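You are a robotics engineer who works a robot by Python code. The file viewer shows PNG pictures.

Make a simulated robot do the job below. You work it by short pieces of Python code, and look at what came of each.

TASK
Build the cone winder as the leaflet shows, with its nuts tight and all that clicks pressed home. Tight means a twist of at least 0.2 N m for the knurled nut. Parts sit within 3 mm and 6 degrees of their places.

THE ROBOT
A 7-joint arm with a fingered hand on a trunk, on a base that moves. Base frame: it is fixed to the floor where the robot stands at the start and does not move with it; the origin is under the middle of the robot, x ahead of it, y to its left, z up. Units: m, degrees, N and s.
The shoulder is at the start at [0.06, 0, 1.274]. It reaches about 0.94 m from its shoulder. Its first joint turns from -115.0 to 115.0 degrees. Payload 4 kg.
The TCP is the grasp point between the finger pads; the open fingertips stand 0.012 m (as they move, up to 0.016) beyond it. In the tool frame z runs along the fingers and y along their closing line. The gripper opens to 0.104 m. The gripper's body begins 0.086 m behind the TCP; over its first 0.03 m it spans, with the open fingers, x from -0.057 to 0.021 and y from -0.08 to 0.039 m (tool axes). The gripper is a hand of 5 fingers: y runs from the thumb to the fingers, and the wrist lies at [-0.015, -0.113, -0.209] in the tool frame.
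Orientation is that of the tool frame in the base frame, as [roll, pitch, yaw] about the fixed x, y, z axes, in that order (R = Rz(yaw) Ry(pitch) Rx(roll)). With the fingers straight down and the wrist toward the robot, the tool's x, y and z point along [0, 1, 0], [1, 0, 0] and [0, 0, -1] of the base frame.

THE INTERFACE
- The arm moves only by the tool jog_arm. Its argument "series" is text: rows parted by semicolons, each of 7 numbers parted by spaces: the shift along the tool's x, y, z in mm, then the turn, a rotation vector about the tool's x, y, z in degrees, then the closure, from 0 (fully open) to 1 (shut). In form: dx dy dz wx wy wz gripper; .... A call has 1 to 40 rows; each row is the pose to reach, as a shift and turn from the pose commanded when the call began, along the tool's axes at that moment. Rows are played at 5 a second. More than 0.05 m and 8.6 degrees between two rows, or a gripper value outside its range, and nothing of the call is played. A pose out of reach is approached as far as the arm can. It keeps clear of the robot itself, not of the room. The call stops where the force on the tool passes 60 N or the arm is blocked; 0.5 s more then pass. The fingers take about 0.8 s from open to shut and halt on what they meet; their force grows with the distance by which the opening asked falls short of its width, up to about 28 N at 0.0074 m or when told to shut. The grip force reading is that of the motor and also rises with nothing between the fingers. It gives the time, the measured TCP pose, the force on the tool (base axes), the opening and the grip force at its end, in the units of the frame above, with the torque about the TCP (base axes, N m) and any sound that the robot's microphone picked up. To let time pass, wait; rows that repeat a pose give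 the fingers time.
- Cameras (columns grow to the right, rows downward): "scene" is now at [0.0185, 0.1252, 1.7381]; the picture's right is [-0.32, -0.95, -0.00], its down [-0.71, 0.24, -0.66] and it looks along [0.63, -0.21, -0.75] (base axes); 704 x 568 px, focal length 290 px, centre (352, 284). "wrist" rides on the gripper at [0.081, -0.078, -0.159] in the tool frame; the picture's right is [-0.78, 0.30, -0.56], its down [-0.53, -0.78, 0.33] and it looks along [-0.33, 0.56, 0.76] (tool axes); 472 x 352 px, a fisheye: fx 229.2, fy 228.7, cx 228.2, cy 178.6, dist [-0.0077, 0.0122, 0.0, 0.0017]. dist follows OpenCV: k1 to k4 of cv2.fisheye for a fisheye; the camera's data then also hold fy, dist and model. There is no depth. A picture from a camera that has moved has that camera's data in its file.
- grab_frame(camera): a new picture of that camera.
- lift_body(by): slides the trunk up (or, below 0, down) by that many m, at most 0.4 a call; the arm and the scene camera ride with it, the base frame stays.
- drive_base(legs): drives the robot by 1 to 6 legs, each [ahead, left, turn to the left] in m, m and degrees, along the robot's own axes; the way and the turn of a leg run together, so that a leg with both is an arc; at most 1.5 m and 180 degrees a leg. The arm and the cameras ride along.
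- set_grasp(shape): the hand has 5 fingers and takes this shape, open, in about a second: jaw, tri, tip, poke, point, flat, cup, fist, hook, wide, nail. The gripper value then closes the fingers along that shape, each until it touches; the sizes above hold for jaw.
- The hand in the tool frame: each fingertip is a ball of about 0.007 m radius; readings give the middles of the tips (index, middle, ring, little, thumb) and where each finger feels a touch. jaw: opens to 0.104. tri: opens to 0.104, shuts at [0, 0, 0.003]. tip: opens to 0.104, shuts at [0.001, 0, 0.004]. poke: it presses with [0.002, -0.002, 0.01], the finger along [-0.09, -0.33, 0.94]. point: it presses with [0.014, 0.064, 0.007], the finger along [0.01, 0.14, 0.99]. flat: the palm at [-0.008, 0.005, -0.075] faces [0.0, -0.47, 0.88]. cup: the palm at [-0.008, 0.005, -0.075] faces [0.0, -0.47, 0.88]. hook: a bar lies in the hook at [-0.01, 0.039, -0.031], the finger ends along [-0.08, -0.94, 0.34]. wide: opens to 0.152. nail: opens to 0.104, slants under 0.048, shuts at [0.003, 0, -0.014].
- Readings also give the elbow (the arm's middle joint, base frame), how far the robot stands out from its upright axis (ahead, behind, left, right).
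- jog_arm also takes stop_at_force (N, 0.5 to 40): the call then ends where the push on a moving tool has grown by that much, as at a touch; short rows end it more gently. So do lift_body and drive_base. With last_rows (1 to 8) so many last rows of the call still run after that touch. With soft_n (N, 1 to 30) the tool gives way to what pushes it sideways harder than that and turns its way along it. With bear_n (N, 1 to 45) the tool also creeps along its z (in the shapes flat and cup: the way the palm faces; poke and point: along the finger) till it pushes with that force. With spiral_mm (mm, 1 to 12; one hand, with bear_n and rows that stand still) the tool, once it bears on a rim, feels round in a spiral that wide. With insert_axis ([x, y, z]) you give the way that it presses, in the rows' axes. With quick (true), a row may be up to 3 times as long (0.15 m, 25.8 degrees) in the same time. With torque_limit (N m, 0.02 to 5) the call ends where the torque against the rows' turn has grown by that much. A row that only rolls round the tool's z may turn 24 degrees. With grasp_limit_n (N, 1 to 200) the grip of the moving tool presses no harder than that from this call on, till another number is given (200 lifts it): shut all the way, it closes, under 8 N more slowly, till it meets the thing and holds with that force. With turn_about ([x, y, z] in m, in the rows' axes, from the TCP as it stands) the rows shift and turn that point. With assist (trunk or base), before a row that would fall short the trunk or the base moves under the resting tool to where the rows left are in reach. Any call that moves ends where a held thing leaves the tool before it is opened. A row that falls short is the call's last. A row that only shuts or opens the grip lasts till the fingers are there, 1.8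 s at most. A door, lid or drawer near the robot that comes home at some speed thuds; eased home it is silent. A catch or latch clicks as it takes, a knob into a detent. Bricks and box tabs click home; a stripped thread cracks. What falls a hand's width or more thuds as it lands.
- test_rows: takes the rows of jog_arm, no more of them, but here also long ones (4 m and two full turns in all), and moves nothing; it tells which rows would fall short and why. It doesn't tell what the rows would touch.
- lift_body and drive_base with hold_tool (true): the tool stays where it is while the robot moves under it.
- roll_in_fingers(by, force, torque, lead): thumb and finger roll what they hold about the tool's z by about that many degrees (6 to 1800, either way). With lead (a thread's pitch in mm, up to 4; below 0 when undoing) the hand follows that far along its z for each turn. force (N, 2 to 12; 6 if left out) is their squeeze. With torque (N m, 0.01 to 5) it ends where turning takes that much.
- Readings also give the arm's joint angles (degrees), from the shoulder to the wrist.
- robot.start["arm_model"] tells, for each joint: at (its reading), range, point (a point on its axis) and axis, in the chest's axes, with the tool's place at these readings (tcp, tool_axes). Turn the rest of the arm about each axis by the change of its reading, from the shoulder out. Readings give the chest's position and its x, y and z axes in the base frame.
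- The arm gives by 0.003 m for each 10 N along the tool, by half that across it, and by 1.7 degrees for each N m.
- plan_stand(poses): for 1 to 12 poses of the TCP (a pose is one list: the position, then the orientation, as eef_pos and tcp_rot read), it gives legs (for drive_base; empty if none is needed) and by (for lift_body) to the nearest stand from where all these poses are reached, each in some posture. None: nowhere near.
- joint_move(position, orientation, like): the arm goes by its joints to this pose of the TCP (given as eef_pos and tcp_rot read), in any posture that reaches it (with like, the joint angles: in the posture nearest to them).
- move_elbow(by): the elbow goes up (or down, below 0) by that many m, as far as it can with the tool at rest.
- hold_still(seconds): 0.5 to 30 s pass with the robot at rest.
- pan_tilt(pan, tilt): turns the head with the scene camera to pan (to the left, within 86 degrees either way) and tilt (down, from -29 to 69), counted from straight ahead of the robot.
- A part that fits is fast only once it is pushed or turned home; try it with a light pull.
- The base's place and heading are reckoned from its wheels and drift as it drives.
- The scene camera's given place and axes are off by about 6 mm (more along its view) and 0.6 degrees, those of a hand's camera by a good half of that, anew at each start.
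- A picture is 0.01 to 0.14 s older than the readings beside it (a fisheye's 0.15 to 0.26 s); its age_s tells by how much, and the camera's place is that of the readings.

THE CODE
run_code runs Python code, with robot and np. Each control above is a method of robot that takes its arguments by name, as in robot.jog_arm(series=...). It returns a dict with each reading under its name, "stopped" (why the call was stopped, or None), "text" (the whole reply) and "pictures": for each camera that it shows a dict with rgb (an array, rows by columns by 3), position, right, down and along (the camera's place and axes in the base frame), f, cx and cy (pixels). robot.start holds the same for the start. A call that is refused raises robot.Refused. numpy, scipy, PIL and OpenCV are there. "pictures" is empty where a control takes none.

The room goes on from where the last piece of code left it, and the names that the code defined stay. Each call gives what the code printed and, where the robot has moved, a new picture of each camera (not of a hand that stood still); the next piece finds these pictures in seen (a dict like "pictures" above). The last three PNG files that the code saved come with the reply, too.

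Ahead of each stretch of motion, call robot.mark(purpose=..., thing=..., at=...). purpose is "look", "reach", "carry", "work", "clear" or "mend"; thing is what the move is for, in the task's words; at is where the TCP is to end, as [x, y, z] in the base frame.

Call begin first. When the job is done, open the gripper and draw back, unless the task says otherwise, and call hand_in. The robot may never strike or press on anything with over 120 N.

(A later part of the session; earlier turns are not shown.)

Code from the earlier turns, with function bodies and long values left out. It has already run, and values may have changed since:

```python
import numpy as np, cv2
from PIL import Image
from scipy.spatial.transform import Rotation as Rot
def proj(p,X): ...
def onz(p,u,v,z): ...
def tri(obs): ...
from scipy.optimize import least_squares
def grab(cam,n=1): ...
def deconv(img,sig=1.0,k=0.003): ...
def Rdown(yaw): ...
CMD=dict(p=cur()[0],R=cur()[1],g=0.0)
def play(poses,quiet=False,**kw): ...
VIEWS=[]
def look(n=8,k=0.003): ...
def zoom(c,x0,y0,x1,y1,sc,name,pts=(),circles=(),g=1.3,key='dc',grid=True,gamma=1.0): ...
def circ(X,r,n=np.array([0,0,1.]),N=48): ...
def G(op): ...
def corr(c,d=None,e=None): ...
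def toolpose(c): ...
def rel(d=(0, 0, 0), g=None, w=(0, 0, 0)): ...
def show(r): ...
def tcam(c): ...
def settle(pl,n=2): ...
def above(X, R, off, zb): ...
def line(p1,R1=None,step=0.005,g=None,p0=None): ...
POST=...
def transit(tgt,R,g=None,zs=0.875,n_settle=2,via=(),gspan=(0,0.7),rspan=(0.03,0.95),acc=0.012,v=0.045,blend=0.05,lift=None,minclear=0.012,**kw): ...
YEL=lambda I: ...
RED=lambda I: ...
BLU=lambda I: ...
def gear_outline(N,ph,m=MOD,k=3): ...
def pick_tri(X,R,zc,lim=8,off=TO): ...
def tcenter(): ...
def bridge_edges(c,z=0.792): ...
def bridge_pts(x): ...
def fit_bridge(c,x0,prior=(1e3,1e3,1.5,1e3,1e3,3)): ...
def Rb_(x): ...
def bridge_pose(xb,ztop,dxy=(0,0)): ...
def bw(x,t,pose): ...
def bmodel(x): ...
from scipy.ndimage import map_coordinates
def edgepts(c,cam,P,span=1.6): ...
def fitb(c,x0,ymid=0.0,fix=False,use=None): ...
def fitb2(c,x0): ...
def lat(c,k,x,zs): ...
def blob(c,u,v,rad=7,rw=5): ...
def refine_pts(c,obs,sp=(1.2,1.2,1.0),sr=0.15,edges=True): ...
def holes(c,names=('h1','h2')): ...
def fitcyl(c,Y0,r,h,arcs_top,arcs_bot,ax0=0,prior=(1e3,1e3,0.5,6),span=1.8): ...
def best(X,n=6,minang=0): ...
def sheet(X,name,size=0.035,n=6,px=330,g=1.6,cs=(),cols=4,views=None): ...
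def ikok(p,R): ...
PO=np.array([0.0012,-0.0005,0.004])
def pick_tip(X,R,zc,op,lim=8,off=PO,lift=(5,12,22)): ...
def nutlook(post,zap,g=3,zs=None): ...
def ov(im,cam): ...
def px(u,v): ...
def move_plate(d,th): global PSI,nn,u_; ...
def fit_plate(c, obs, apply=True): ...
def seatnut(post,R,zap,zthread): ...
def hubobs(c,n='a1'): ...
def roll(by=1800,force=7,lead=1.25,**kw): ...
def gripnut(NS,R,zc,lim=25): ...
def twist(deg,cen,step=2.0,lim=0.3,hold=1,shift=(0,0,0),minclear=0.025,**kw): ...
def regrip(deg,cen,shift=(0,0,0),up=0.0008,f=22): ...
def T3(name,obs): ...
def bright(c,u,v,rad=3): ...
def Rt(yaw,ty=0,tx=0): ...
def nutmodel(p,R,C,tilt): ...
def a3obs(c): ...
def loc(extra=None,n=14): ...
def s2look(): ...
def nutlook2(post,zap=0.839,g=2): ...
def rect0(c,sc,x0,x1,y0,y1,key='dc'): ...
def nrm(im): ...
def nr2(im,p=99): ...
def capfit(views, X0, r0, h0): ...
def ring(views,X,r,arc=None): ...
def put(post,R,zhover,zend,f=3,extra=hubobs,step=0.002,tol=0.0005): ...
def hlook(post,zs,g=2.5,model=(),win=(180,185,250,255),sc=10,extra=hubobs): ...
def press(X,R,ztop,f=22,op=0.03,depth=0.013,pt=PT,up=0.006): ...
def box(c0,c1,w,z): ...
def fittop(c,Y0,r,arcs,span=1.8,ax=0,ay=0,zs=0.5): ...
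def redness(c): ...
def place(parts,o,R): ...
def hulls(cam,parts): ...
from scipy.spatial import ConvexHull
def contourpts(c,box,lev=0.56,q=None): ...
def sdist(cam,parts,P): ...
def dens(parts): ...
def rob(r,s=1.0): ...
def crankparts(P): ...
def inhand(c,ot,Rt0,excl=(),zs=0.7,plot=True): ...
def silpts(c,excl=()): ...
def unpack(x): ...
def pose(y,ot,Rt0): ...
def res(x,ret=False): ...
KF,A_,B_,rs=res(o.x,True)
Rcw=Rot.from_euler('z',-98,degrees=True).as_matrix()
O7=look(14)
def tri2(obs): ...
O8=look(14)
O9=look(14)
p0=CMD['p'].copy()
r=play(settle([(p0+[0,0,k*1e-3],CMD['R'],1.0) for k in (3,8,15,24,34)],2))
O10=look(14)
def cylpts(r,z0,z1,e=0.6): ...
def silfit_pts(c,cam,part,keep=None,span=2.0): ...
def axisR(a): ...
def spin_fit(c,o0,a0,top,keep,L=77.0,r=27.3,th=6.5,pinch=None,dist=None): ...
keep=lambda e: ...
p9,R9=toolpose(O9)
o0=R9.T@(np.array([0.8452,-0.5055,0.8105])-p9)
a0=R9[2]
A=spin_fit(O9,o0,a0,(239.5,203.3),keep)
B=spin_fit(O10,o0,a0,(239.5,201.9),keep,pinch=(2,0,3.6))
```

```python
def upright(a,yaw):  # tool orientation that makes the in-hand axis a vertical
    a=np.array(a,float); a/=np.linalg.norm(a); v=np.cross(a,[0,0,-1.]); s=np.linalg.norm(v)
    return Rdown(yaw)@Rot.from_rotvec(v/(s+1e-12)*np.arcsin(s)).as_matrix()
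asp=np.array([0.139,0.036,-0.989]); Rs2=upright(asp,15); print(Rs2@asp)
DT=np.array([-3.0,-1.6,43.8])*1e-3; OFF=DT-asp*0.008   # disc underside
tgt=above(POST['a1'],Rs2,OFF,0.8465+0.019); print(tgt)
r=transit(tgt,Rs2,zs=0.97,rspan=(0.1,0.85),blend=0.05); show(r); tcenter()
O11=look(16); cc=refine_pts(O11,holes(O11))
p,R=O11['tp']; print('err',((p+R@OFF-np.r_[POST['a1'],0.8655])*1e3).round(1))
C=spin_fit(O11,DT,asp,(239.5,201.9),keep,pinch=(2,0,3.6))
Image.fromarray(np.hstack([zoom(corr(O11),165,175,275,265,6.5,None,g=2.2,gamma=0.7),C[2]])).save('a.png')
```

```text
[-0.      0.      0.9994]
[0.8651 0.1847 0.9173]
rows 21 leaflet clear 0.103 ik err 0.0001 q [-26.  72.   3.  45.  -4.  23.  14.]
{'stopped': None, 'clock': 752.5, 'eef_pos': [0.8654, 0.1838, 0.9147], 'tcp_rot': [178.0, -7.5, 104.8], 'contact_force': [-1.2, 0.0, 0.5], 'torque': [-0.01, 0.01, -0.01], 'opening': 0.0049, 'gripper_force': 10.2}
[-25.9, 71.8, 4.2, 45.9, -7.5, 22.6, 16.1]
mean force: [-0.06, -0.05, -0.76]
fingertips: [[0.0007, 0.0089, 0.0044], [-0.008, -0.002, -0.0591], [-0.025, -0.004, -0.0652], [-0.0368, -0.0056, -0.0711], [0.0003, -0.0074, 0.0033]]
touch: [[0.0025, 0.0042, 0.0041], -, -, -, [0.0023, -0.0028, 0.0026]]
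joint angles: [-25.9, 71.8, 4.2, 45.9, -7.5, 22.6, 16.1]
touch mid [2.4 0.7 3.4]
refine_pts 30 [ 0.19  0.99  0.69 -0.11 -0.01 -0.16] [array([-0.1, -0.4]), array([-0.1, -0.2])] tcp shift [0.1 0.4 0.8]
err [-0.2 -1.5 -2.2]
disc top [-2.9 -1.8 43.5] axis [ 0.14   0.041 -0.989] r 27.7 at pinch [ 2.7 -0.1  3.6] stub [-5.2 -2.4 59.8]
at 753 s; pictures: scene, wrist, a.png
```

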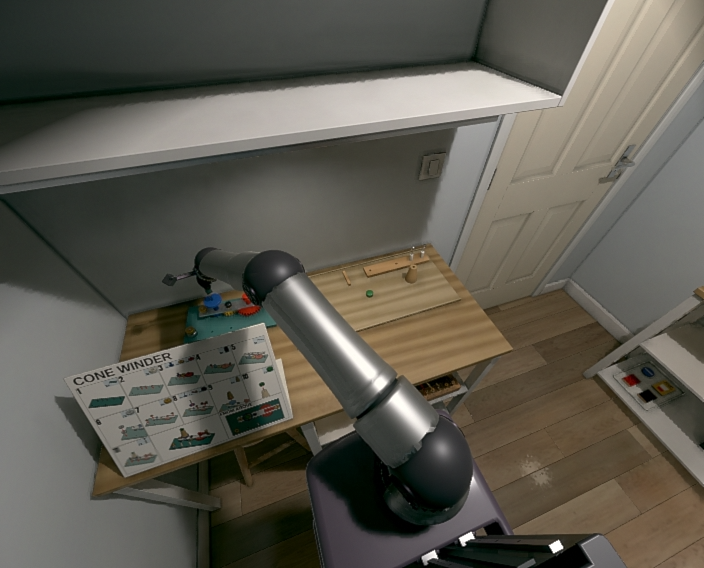

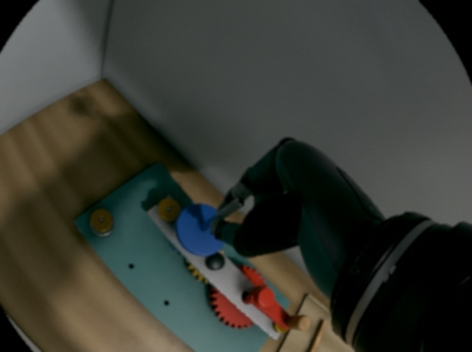

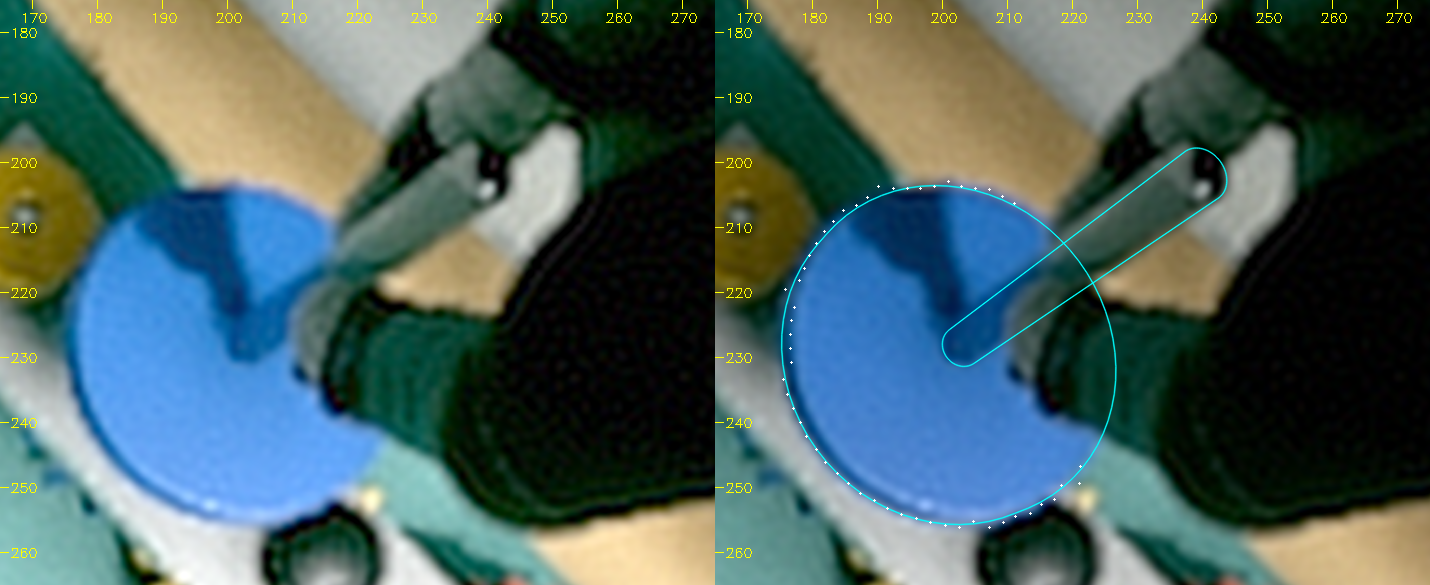

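```python
CMD['p'],CMD['R']=O11['tp'][0].copy(),O11['tp'][1].copy()
cc=corr(O11,None,O11['e'])
zoom(cc,70,150,330,345,5,'b.png',g=2.0,gamma=0.7,circles=[circ(np.r_[POST['s1'],0.84],0.0135),circ(np.r_[POST['s1'],0.84],0.003),circ(np.r_[POST['a2'],0.841],0.009),circ(np.r_[POST['a3'],0.8645],0.012),circ(np.r_[POST['s3'],0.826],0.0135)]+hulls(cc,place(crankparts(KF),np.r_[POST['a3'],0.8465],Rcw)[1:3]))
X=POST['a1']; err=CMD['p']+CMD['R']@OFF-np.r_[X,0]
p1=above(X,Rs2,OFF,0.8615); p2=above(X,Rs2,OFF,0.8475)
r=play(settle([(p1,Rs2,1.0)],2),quiet=True)
c,cc=loc(None); err=CMD['p']+CMD['R']@OFF-np.r_[X,0.8615]; print('err',(err*1e3).round(1),r['contact_force'])
if np.hypot(*err[:2])<0.002:
    p1=above(X,Rs2,OFF,0.8605+min(0,err[2])); p1[:2]+=0.25*err[:2]; p2[:2]+=0.25*err[:2]
    r=play([(p1,Rs2,1.0)]+line(p2,Rs2,0.002,p0=p1)+[(p2,Rs2,1.0)],stop_at_force=3); show(r)
O12=look(14); cc=refine_pts(O12,holes(O12)); p,R=O12['tp']; print('err',((p+R@OFF-np.r_[X,0])*1e3).round(1))
C=spin_fit(O12,DT,asp,(239.5,201.9),keep,pinch=(2,0,3.6))
Image.fromarray(np.hstack([zoom(corr(O12),165,175,275,265,6.5,None,g=2.2,gamma=0.7),C[2]])).save('a.png')
```

```text
refine_pts 23 [-0.37 -1.22  0.73 -0.07  0.01 -0.06] [array([-0. , -0.1]), array([0. , 0.2])] tcp shift [-0.4 -1.5  0.8]
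err [ 0.6 -1.6  0.8] [0.3, -0.1, -0.6]
{'stopped': "stopped in row 7: the force on the tool changed by as much as was asked; the commanded pose now lies on the row's line, as far along as the tool got", 'clock': 755.1, 'eef_pos': [0.8663, 0.1882, 0.9062], 'tcp_rot': [178.1, -8.3, 105.4], 'contact_force': [-0.2, 0.2, 1.1], 'torque': [0.05, 0.01, 0.03], 'opening': 0.0036, 'gripper_force': 10.3}
fingertips: [[0.0007, 0.0089, 0.0044], [-0.008, -0.002, -0.0591], [-0.025, -0.004, -0.0652], [-0.0368, -0.0056, -0.0711], [-0.0013, -0.0084, 0.0029]]
touch: [[0.0023, 0.0039, 0.0041], -, -, -, [0.001, -0.0031, 0.0027]]
joint angles: [-25.4, 73.3, 5.4, 44.6, -7.2, 22.6, 15.1]
stopped in row 7: the force on the tool changed by as much as was asked; the commanded pose now lies on the row's line, as far along as the tool got
refine_pts 22 [ 0.08 -1.62  0.42 -0.04 -0.02 -0.17] [array([ 0. , -0.1]), array([0. , 0.2])] tcp shift [ 0.  -2.   0.5]
err [  0.3   1.3 854.6]
disc top [-3.5 -0.6 43.2] axis [ 0.15   0.024 -0.988] r 27.7 at pinch [2.5 0.3 3.6] stub [-6.  -1.  59.5]
at 755 s; pictures: scene, wrist, b.png, a.png
```

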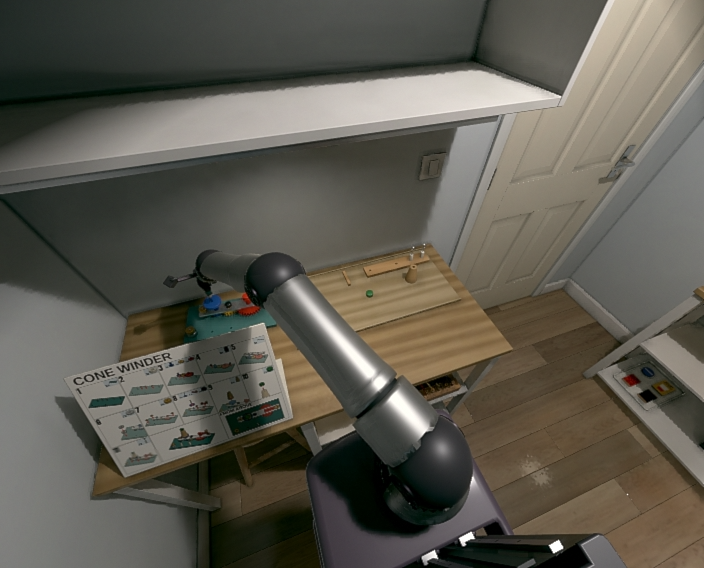

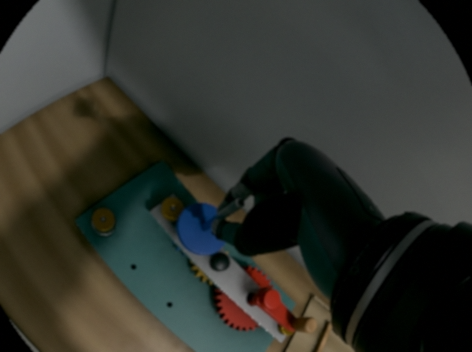

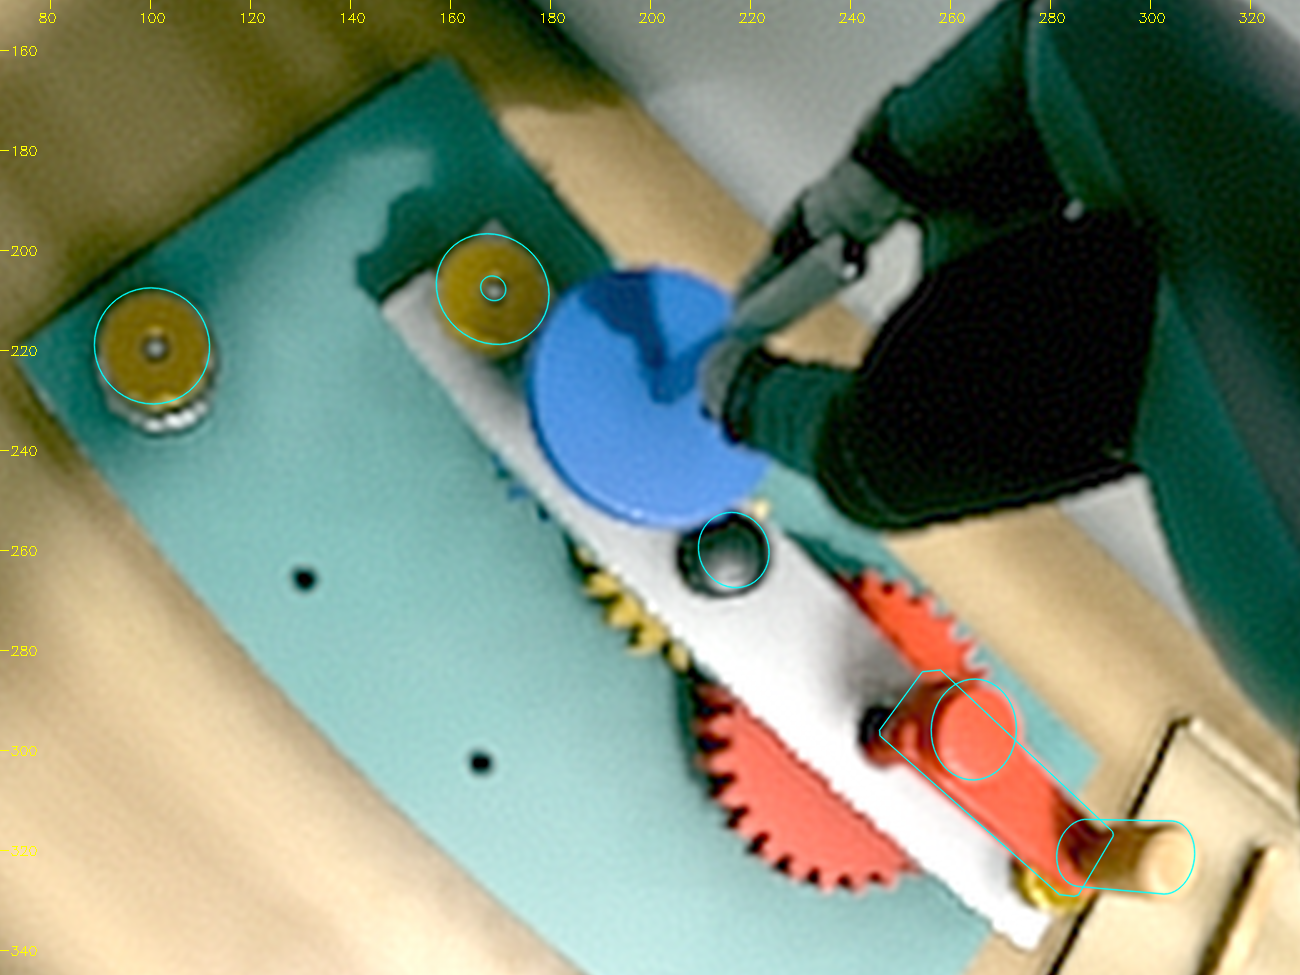

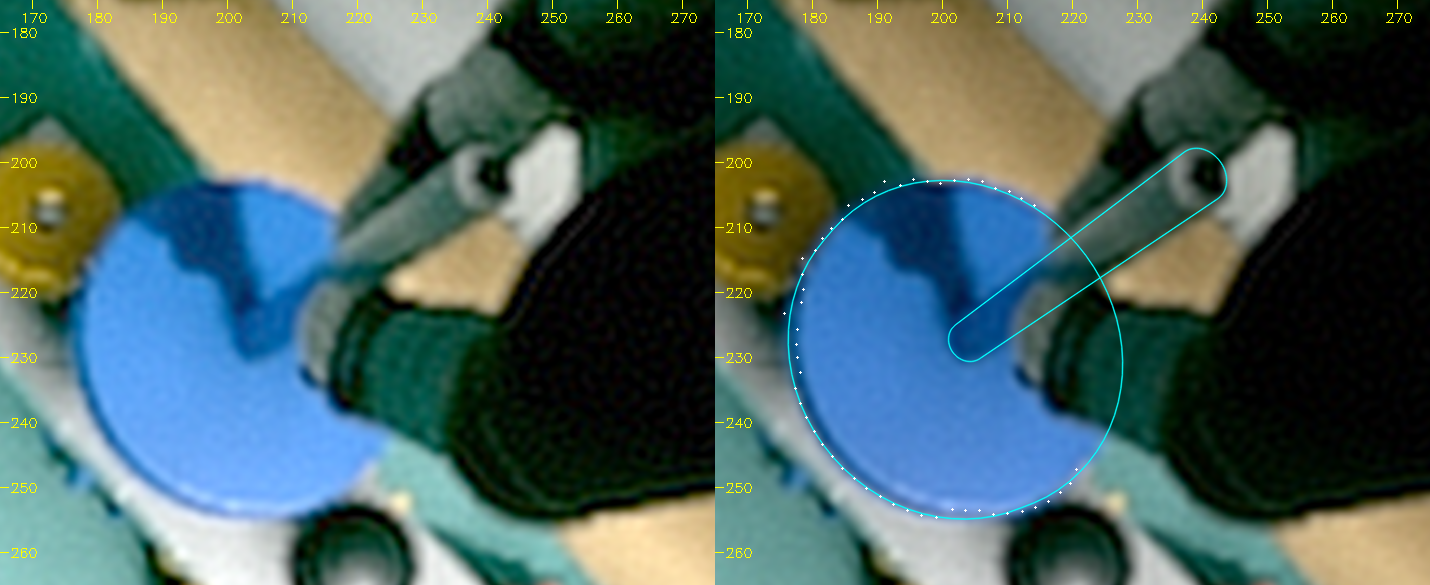

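```python
S=grab('scene',24); S['dc']=deconv(S['avg'],0.55,0.02)
zoom(S,190,282,240,322,22,'b.png',g=1.5,gamma=0.7)
def reg(c1,c2,box,mask=None):
    x0,y0,x1,y1=box; f=lambda c:(c['avg'][...,2]-c['avg'][...,0])/(c['avg'].sum(2)+5)
    A=f(c1); B=f(c2); yy,xx=np.mgrid[y0:y1,x0:x1]; m=np.ones(xx.shape,bool) if mask is None else mask(xx,yy)
    o=least_squares(lambda d:(map_coordinates(B,[yy[m]+d[1],xx[m]+d[0]],order=3)-A[yy[m],xx[m]]),[0.1,0.1],loss='soft_l1',f_scale=0.03); return o.x
for c_ in VIEWS[-4:]:
    cam=tcam(c_); q=(c_['avg'][...,2]-c_['avg'][...,1])/(c_['avg'].sum(2)+5)
    P,qo,qi=contourpts(c_,(168,195,232,262),0.075,q=q.astype(np.float32)); P=P[keep(P)&(np.abs(np.hypot(P[:,0]-201.3,P[:,1]-229)-26)<3)]
    o=least_squares(lambda x:rob(sdist(cam,[np.r_[x[:2],43.5]*1e-3+cylpts(x[2],-6.5,0)@axisR(asp).T*1e-3],P)/0.4),[-3,-1,27.5]); print(o.x.round(2),len(P))
Image.fromarray(np.hstack([zoom(tcam(c_),222,188,252,218,16,None,g=2.5,gamma=0.7) for c_ in VIEWS[-3:]])).save('a.png')
print(robot.hold_still(seconds=0.5)['text'])
```

```text
[-2.51 -1.15 27.15] 140
[-2.58 -1.66 28.29] 136
[-2.92 -1.63 28.32] 136
[-3.39 -0.4  28.34] 142
clock: 755.6
eef_pos: [0.8661, 0.186, 0.9064]
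tcp_rot: [178.1, -8.3, 105.4]
contact_force: [-0.6, 0.5, 0.8]
mean force: [-0.24, -0.11, 0.98]
torque: [-0.03, -0.02, -0.02]
opening: 0.0043
gripper_force: 10.2
shape: tip
fingertips: [[0.0007, 0.0089, 0.0044], [-0.008, -0.002, -0.0591], [-0.025, -0.004, -0.0652], [-0.0368, -0.0056, -0.0711], [0.0, -0.0081, 0.0031]]
touch: [[0.0018, 0.0034, 0.004], -, -, -, [0.0011, -0.003, 0.0026]]
joint angles: [-25.4, 73.1, 5.4, 44.8, -7.2, 22.4, 15.1]
elbow: [0.4797, -0.0293, 1.2714]
trunk travel left (down, up): [-0.751, 0.239]
robot x, y, heading: [0.1084, -0.1515, -3.0]
stands out: [0.782, 0.276, 0.401, 0.276]
chest position: [0.1137, -0.1486, 1.1707]
chest axes: [[0.9983, -0.058, -0.0021], [0.058, 0.9983, -0.0017], [0.0022, 0.0016, 1.0]]
head pan, tilt: [-18.8, 48.4]
at 756 s; pictures: scene, wrist, b.png, a.png
```

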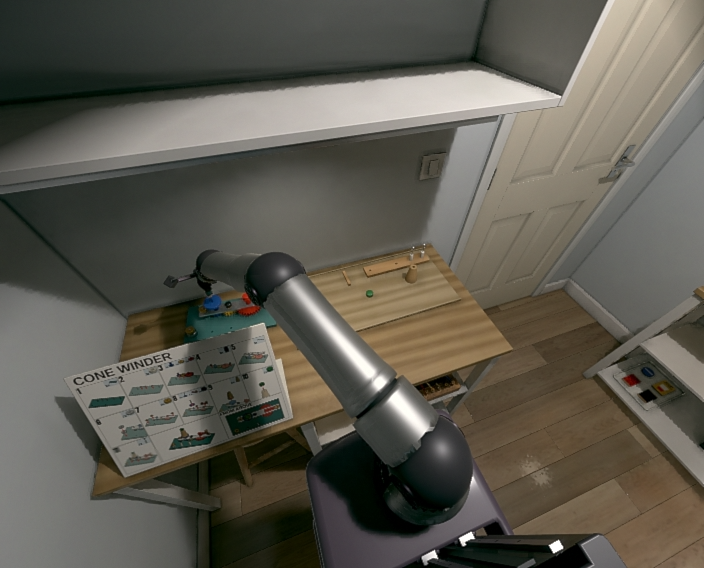

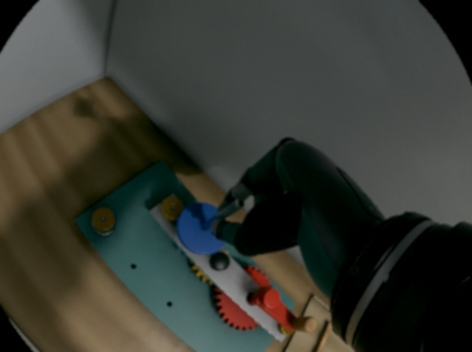

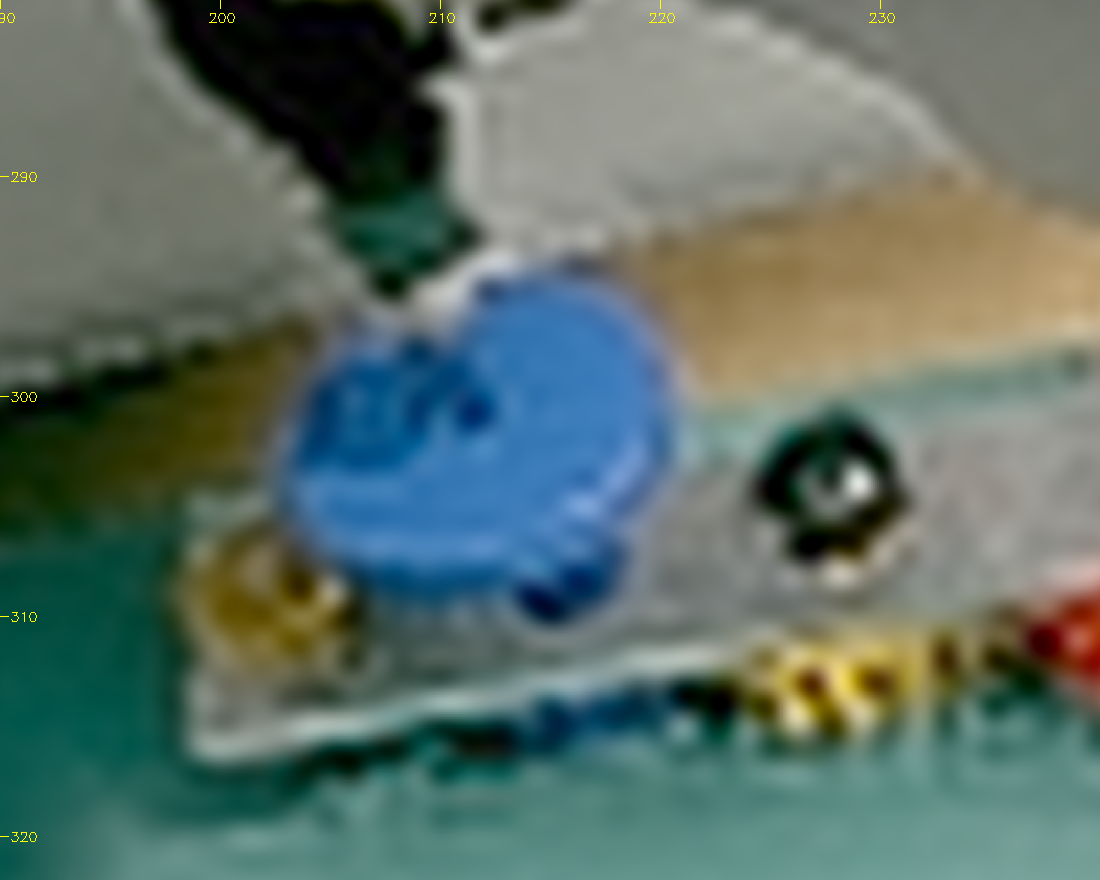

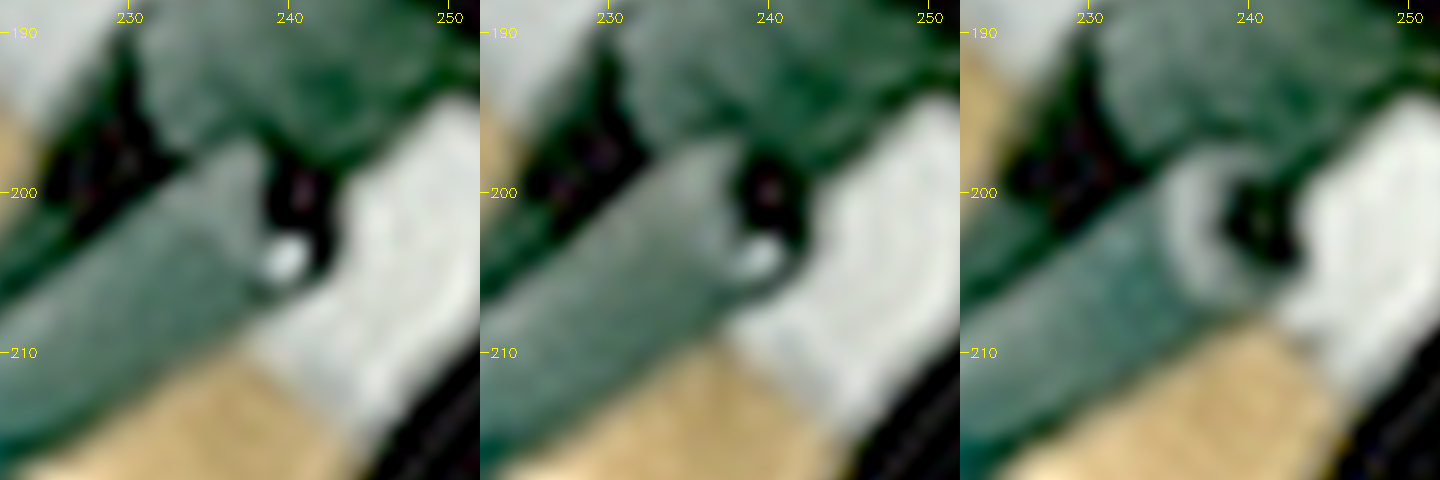

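```python
def disc_xy(c):
    cam=tcam(c); q=(c['avg'][...,2]-c['avg'][...,1])/(c['avg'].sum(2)+5)
    P,qo,qi=contourpts(c,(168,195,232,262),0.075,q=q.astype(np.float32)); P=P[keep(P)&(np.abs(np.hypot(P[:,0]-201.3,P[:,1]-229)-26)<3)]
    o=least_squares(lambda x:rob(sdist(cam,[np.r_[x[:2],43.5]*1e-3+cylpts(x[2],-6.5,0)@axisR(asp).T*1e-3],P)/0.4),[-3,-1,28.3]); return o.x
def stub(c):
    d=np.r_[disc_xy(c)[:2]+[-0.2,0],43.5]; pin=np.array([2.6,0.0,3.6]); a=(pin-d)/np.linalg.norm(pin-d); return (d-a*17)*1e-3,a
def sloc():
    c=look(16); refine_pts(c,holes(c)); CMD['p'],CMD['R']=c['tp'][0].copy(),c['tp'][1].copy(); s,a=stub(c); e=CMD['p']+CMD['R']@s-np.r_[POST['a1'],0.8465]; print('stub',(s*1e3).round(1),'err',(e*1e3).round(1),'axis',(CMD['R']@a).round(3)); return c,e
robot.mark(purpose='mend',thing='blue spindle',at=[0.865,0.185,0.908])
c,e=sloc()
p0=CMD['p'].copy(); R0=CMD['R'].copy()
r=play(settle([(p0+[0,0,0.002],R0,1.0),(p0+[-0.75*e[0],-0.75*e[1],0.0025],R0,1.0)],2),quiet=True); print(r['contact_force'])
c,e=sloc()
```

```text
refine_pts 24 [ 0.04 -0.33  1.44 -0.05 -0.03 -0.1 ] [array([-0. , -0.1]), array([-0. ,  0.1])] tcp shift [ 0.1 -0.7  1.5]
stub [-5.9 -0.1 60.3] err [ 2.   0.8 -0.3] axis [-0.033 -0.004  0.999]
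[0.4, -0.9, -1.5]
refine_pts 25 [ 0.25  0.33  0.4  -0.02 -0.   -0.16] [array([ 0. , -0.2]), array([-0., -0.])] tcp shift [ 0.2 -0.   0.4]
stub [-5.5 -2.8 60.3] err [-2.6 -0.2  1.5] axis [0.014 0.004 1.   ]
at 756 s; pictures: scene, wrist
```

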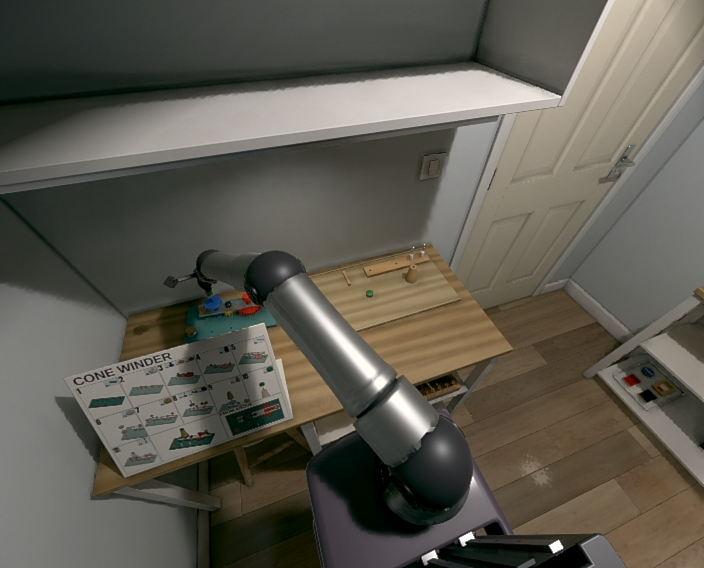

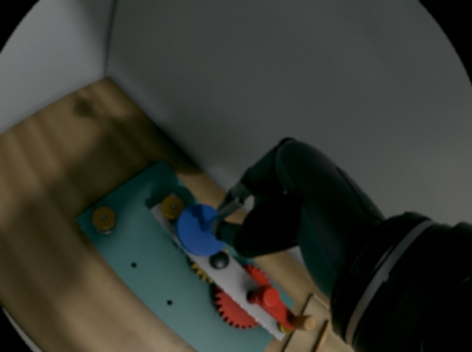

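```python
p0=CMD['p'].copy(); R0=CMD['R'].copy()
r=play(settle([(p0+[0.0017,0.0001,0.0],R0,1.0)],2),quiet=True); print(r['contact_force'])
c,e=sloc()
if np.hypot(*e[:2])<0.0013:
    p0=CMD['p'].copy(); R0=CMD['R'].copy(); d=np.r_[-0.5*e[:2],0]
    r=play(settle([(p0+d-[0,0,0.001*k],R0,1.0) for k in range(1,9)],1),stop_at_force=2.5); show(r)
    c,e=sloc()
```

```text
[0.5, -0.4, -0.8]
refine_pts 27 [ 0.27 -0.19  1.21 -0.06 -0.02 -0.16] [array([ 0. , -0.3]), array([-0. ,  0.1])] tcp shift [ 0.2 -0.6  1.3]
stub [-5.7 -2.6 60.3] err [-0.5 -0.2  2. ] axis [0.01  0.006 1.   ]
{'stopped': None, 'clock': 759.1, 'eef_pos': [0.8652, 0.1856, 0.9023], 'tcp_rot': [178.1, -8.3, 105.4], 'contact_force': [0.3, -0.2, -0.3], 'torque': [0.0, 0.03, 0.0], 'opening': 0.005, 'gripper_force': 10.3}
fingertips: [[0.0007, 0.0089, 0.0044], [-0.008, -0.002, -0.0591], [-0.025, -0.004, -0.0652], [-0.0368, -0.0056, -0.0711], [0.0009, -0.0071, 0.0034]]
touch: [[0.0021, 0.0035, 0.0046], -, -, -, [0.0024, -0.0033, 0.0029]]
joint angles: [-25.4, 73.7, 5.3, 44.6, -7.2, 22.1, 15.1]
refine_pts 27 [ 0.28  0.02  1.01 -0.08  0.   -0.16] [array([ 0. , -0.3]), array([ 0., -0.])] tcp shift [ 0.2 -0.5  1.1]
stub [-5.2 -3.1 60.3] err [-0.9  1.3 -4.4] axis [0.022 0.001 1.   ]
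at 759 s; pictures: scene, wrist
```

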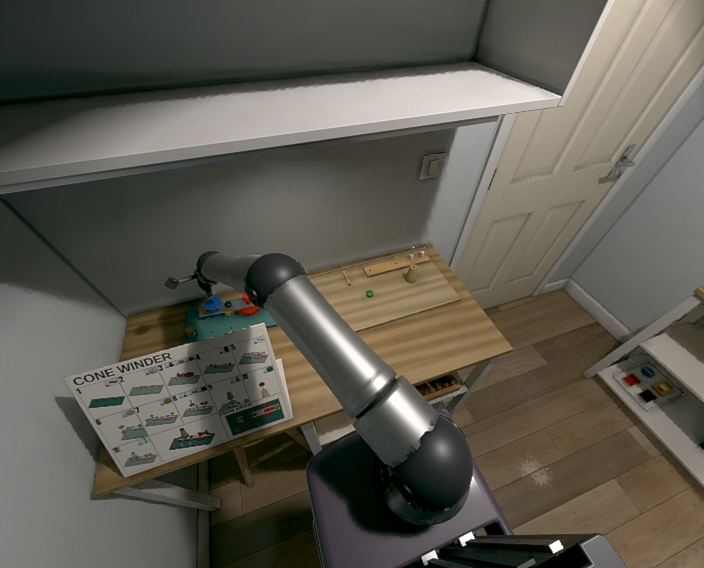

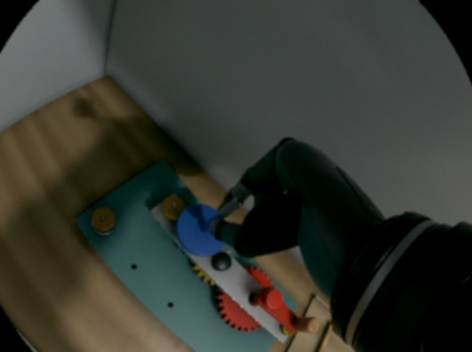

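```python
robot.mark(purpose='work',thing='blue spindle',at=[0.865,0.186,0.897])
r=play(line(CMD['p']+[-0.0005,0,-0.012],CMD['R'],0.0015),stop_at_force=15,grasp_limit_n=14); print(r['text'])
c,e=sloc()
Image.fromarray(zoom(corr(c),150,175,275,275,8,None,g=2.2,gamma=0.7)).save('a.png')
```

```text
{'stopped': None, 'clock': 761.5, 'eef_pos': [0.8668, 0.1852, 0.8957], 'tcp_rot': [177.7, -8.3, 105.3], 'contact_force': [-2.2, -1.5, 10.7], 'torque': [-0.02, 0.0, 0.01], 'opening': 0.005, 'gripper_force': 14.2}
clock: 761.5
eef_pos: [0.8668, 0.1852, 0.8957]
tcp_rot: [177.7, -8.3, 105.3]
contact_force: [-2.2, -1.5, 10.7]
torque: [-0.02, 0.0, 0.01]
opening: 0.005
gripper_force: 14.2
shape: tip
fingertips: [[0.0014, 0.0071, 0.0028], [-0.008, -0.002, -0.0591], [-0.025, -0.004, -0.0652], [-0.0368, -0.0056, -0.0711], [0.0001, -0.0081, 0.0032]]
touch: [[0.0021, 0.0039, 0.0036], -, -, -, [0.002, -0.0026, 0.003]]
joint angles: [-25.4, 74.8, 5.3, 43.8, -7.2, 21.5, 15.0]
elbow: [0.4866, -0.0251, 1.2588]
joints allow a turn about the tool's z of: [50.0, -50.0]
trunk travel left (down, up): [-0.751, 0.239]
robot x, y, heading: [0.1084, -0.1515, -3.0]
stands out: [0.783, 0.276, 0.401, 0.276]
chest position: [0.1117, -0.1499, 1.1713]
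chest axes: [[0.9983, -0.0581, -0.0011], [0.058, 0.9983, -0.001], [0.0011, 0.0009, 1.0]]
head pan, tilt: [-18.8, 48.4]
heard: snap
refine_pts 18 [-0.98  0.33  1.17 -0.05  0.07 -0.06] [array([-0. , -0.1]), array([-0.,  0.])] tcp shift [-1.2  0.1  1.1]
stub [-5.2 -3.6 60.3] err [  0.1   0.9 -10.4] axis [ 0.023 -0.003  1.   ]
at 762 s; pictures: scene, wrist, a.png
```

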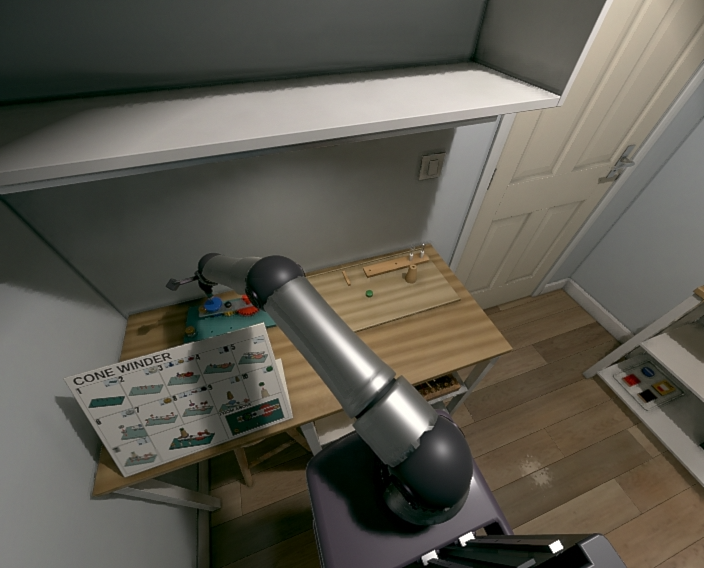

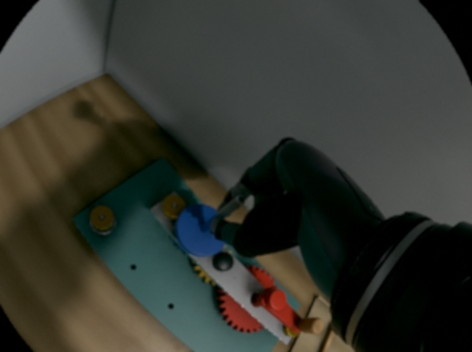

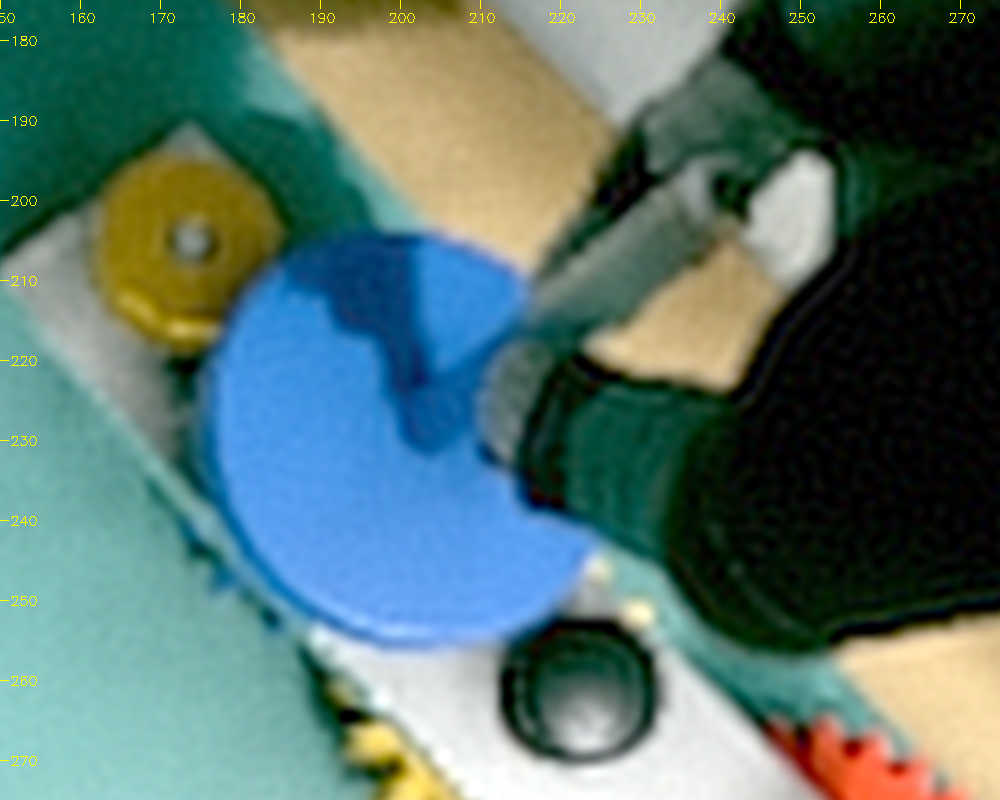

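```python
robot.mark(purpose='clear',thing='blue spindle',at=[0.866,0.185,0.96])
p0=CMD['p'].copy(); R0=CMD['R'].copy()
r=play(settle([(p0+[0,0,0.001],R0,G(0.022)),(p0+[0,0,0.006],R0,G(0.036)),(p0+[0,0,0.016],R0,G(0.042))],2),quiet=True); print(r['stopped'],r['contact_force'],r.get('touch'))
O13,cc=loc(None,16)
X=POST['a1']
Image.fromarray(np.hstack([zoom(cc,160,185,260,275,7,None,g=2.2,gamma=0.7,circles=cs) for cs in ((),[circ(np.r_[X,0.8535],0.0275),circ(np.r_[X,0.8535],0.0033),circ(np.r_[X,0.929],0.0033)])])).save('a.png')
ims=[]
for c_ in (O7,O8,O10):
    c2=corr(c_); Xc=np.array([0.756,-0.5243,0.8595]); u,v=proj(c2,Xc); ub,vb=blob(c_,u,v,rad=5,rw=5); Xc=onz(c2,ub,vb,0.8595); print(ub,vb,Xc); c_['coneuv']=(ub,vb)
    ims.append(zoom(c2,u-55,v-40,u+25,v+25,6,None,g=1.6,gamma=0.8,circles=[circ(Xc,0.013),circ(Xc,0.004),circ(Xc*[1,1,0]+[0,0,0.7885],0.022)])[:389,:479])
Image.fromarray(np.hstack(ims)).save('b.png'); print(tri([(corr(c_),*c_['coneuv']) for c_ in (O7,O8,O10)]))
```

```text
None [-1.0, 0.0, 0.5] None
refine_pts 24 [-0.29  0.13  1.53 -0.1  -0.   -0.04] [array([-0. , -0.2]), array([-0. ,  0.1])] tcp shift [-0.3 -0.2  1.6]
184.74974152599486 309.6641919543731 [ 0.7577 -0.5235  0.8595]
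217.49224488797435 323.2413729862979 [ 0.7567 -0.5234  0.8595]
205.10786187967497 318.3036756977034 [ 0.7566 -0.5251  0.8595]
(array([ 0.7566, -0.5267,  0.8541]), [array([-0.4,  0.6]), array([ 1. , -0.2]), array([-0.4, -0.5])])
at 763 s; pictures: scene, wrist, a.png, b.png
```

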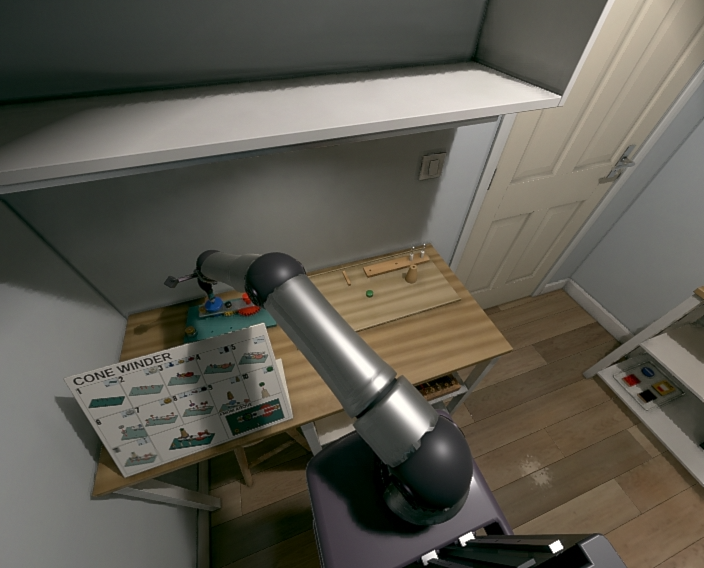

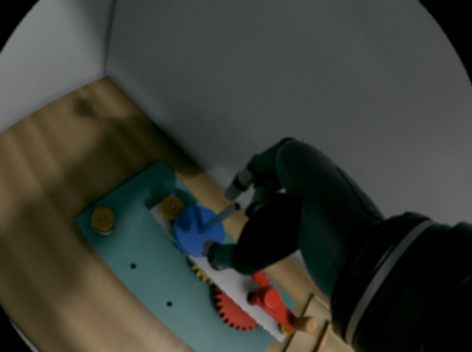

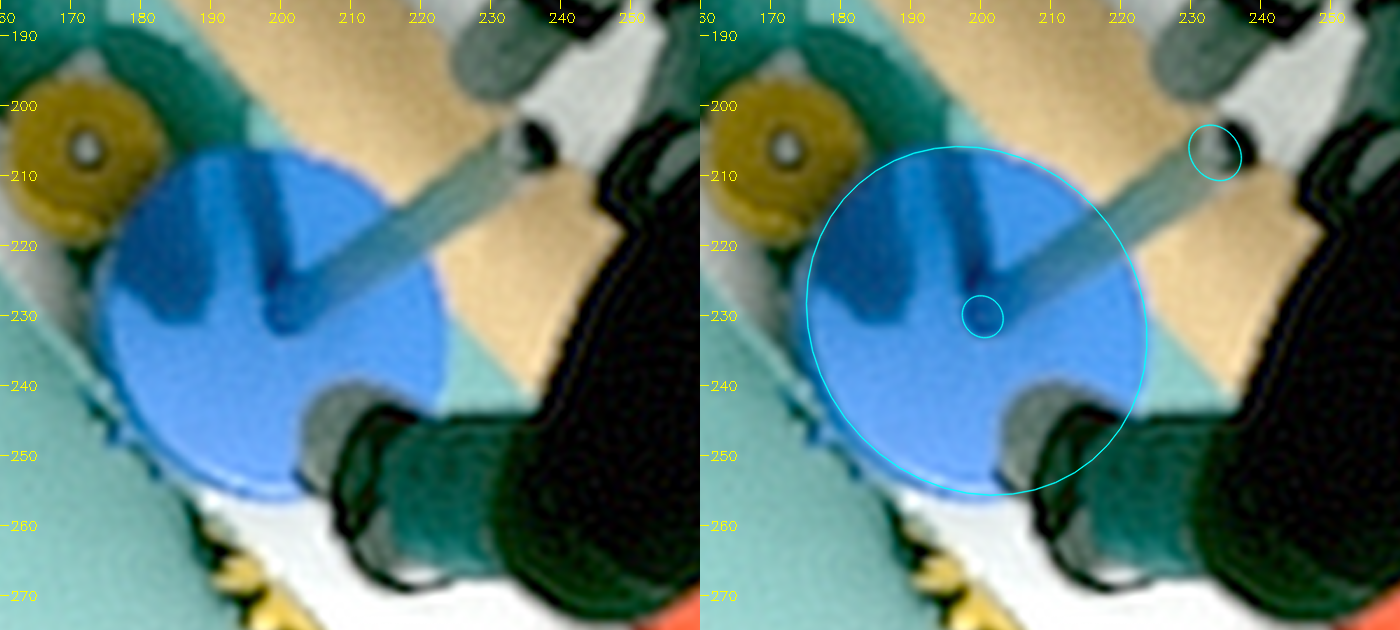

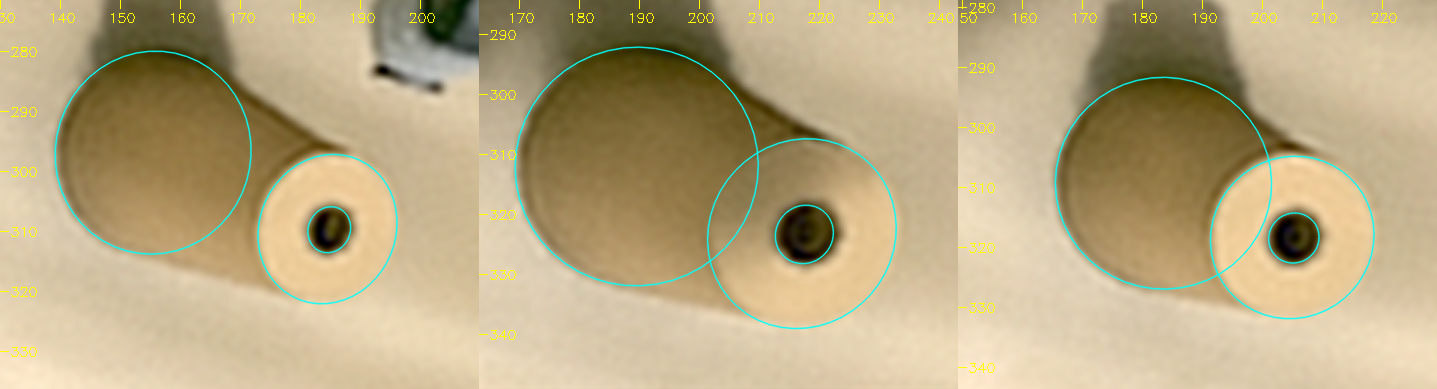

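```python
RODTOP=onz(cc,235.5,206,0.931); print(RODTOP)
Xc=np.array([0.757,-0.524]); Rc=Rdown(-20)
robot.mark(purpose='reach',thing='cone',at=[0.757,-0.524,0.853])
tgt=above(Xc,Rc,PO,0.874)
r=transit(tgt,Rc,G(0.046),zs=0.965,blend=0.03,rspan=(0.1,0.9)); show(r)
O14=look(14); c2=corr(O14); u,v=proj(c2,np.r_[Xc,0.8595]); ub,vb=blob(O14,u,v,rad=5,rw=6); X1=onz(c2,ub,vb,0.8595); print(X1, toolpose(O14)[0])
zoom(c2,160,175,260,270,8,'a.png',g=1.6,gamma=0.8,circles=[circ(X1,0.013),circ(X1,0.004),circ(X1*[1,1,0]+[0,0,0.7885],0.022)])
```

```text
[0.8647 0.1872 0.931 ]
rows 22 leaflet clear 0.104 ik err 0.0000 q [ 43.  67.  18.  64.  -9.  15. -16.]
{'stopped': None, 'clock': 768.8, 'eef_pos': [0.761, -0.5239, 0.8782], 'tcp_rot': [-179.8, -0.3, 70.1], 'contact_force': [0.3, 0.0, 0.0], 'torque': [0.02, 0.0, 0.01], 'opening': 0.0456, 'gripper_force': 0.0}
[41.5, 67.1, 16.7, 64.2, -6.5, 15.0, -17.2]
mean force: [-0.06, 0.2, 0.03]
fingertips: [[0.0004, 0.0301, 0.0042], [-0.0087, -0.004, -0.0476], [-0.0253, -0.0072, -0.0558], [-0.0357, -0.0074, -0.0619], [-0.0002, -0.0313, 0.0032]]
joint angles: [41.5, 67.1, 16.7, 64.2, -6.5, 15.0, -17.2]
[ 0.7562 -0.5216  0.8595] [ 0.7595 -0.5233  0.8772]
at 769 s; pictures: scene, wrist, a.png
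```

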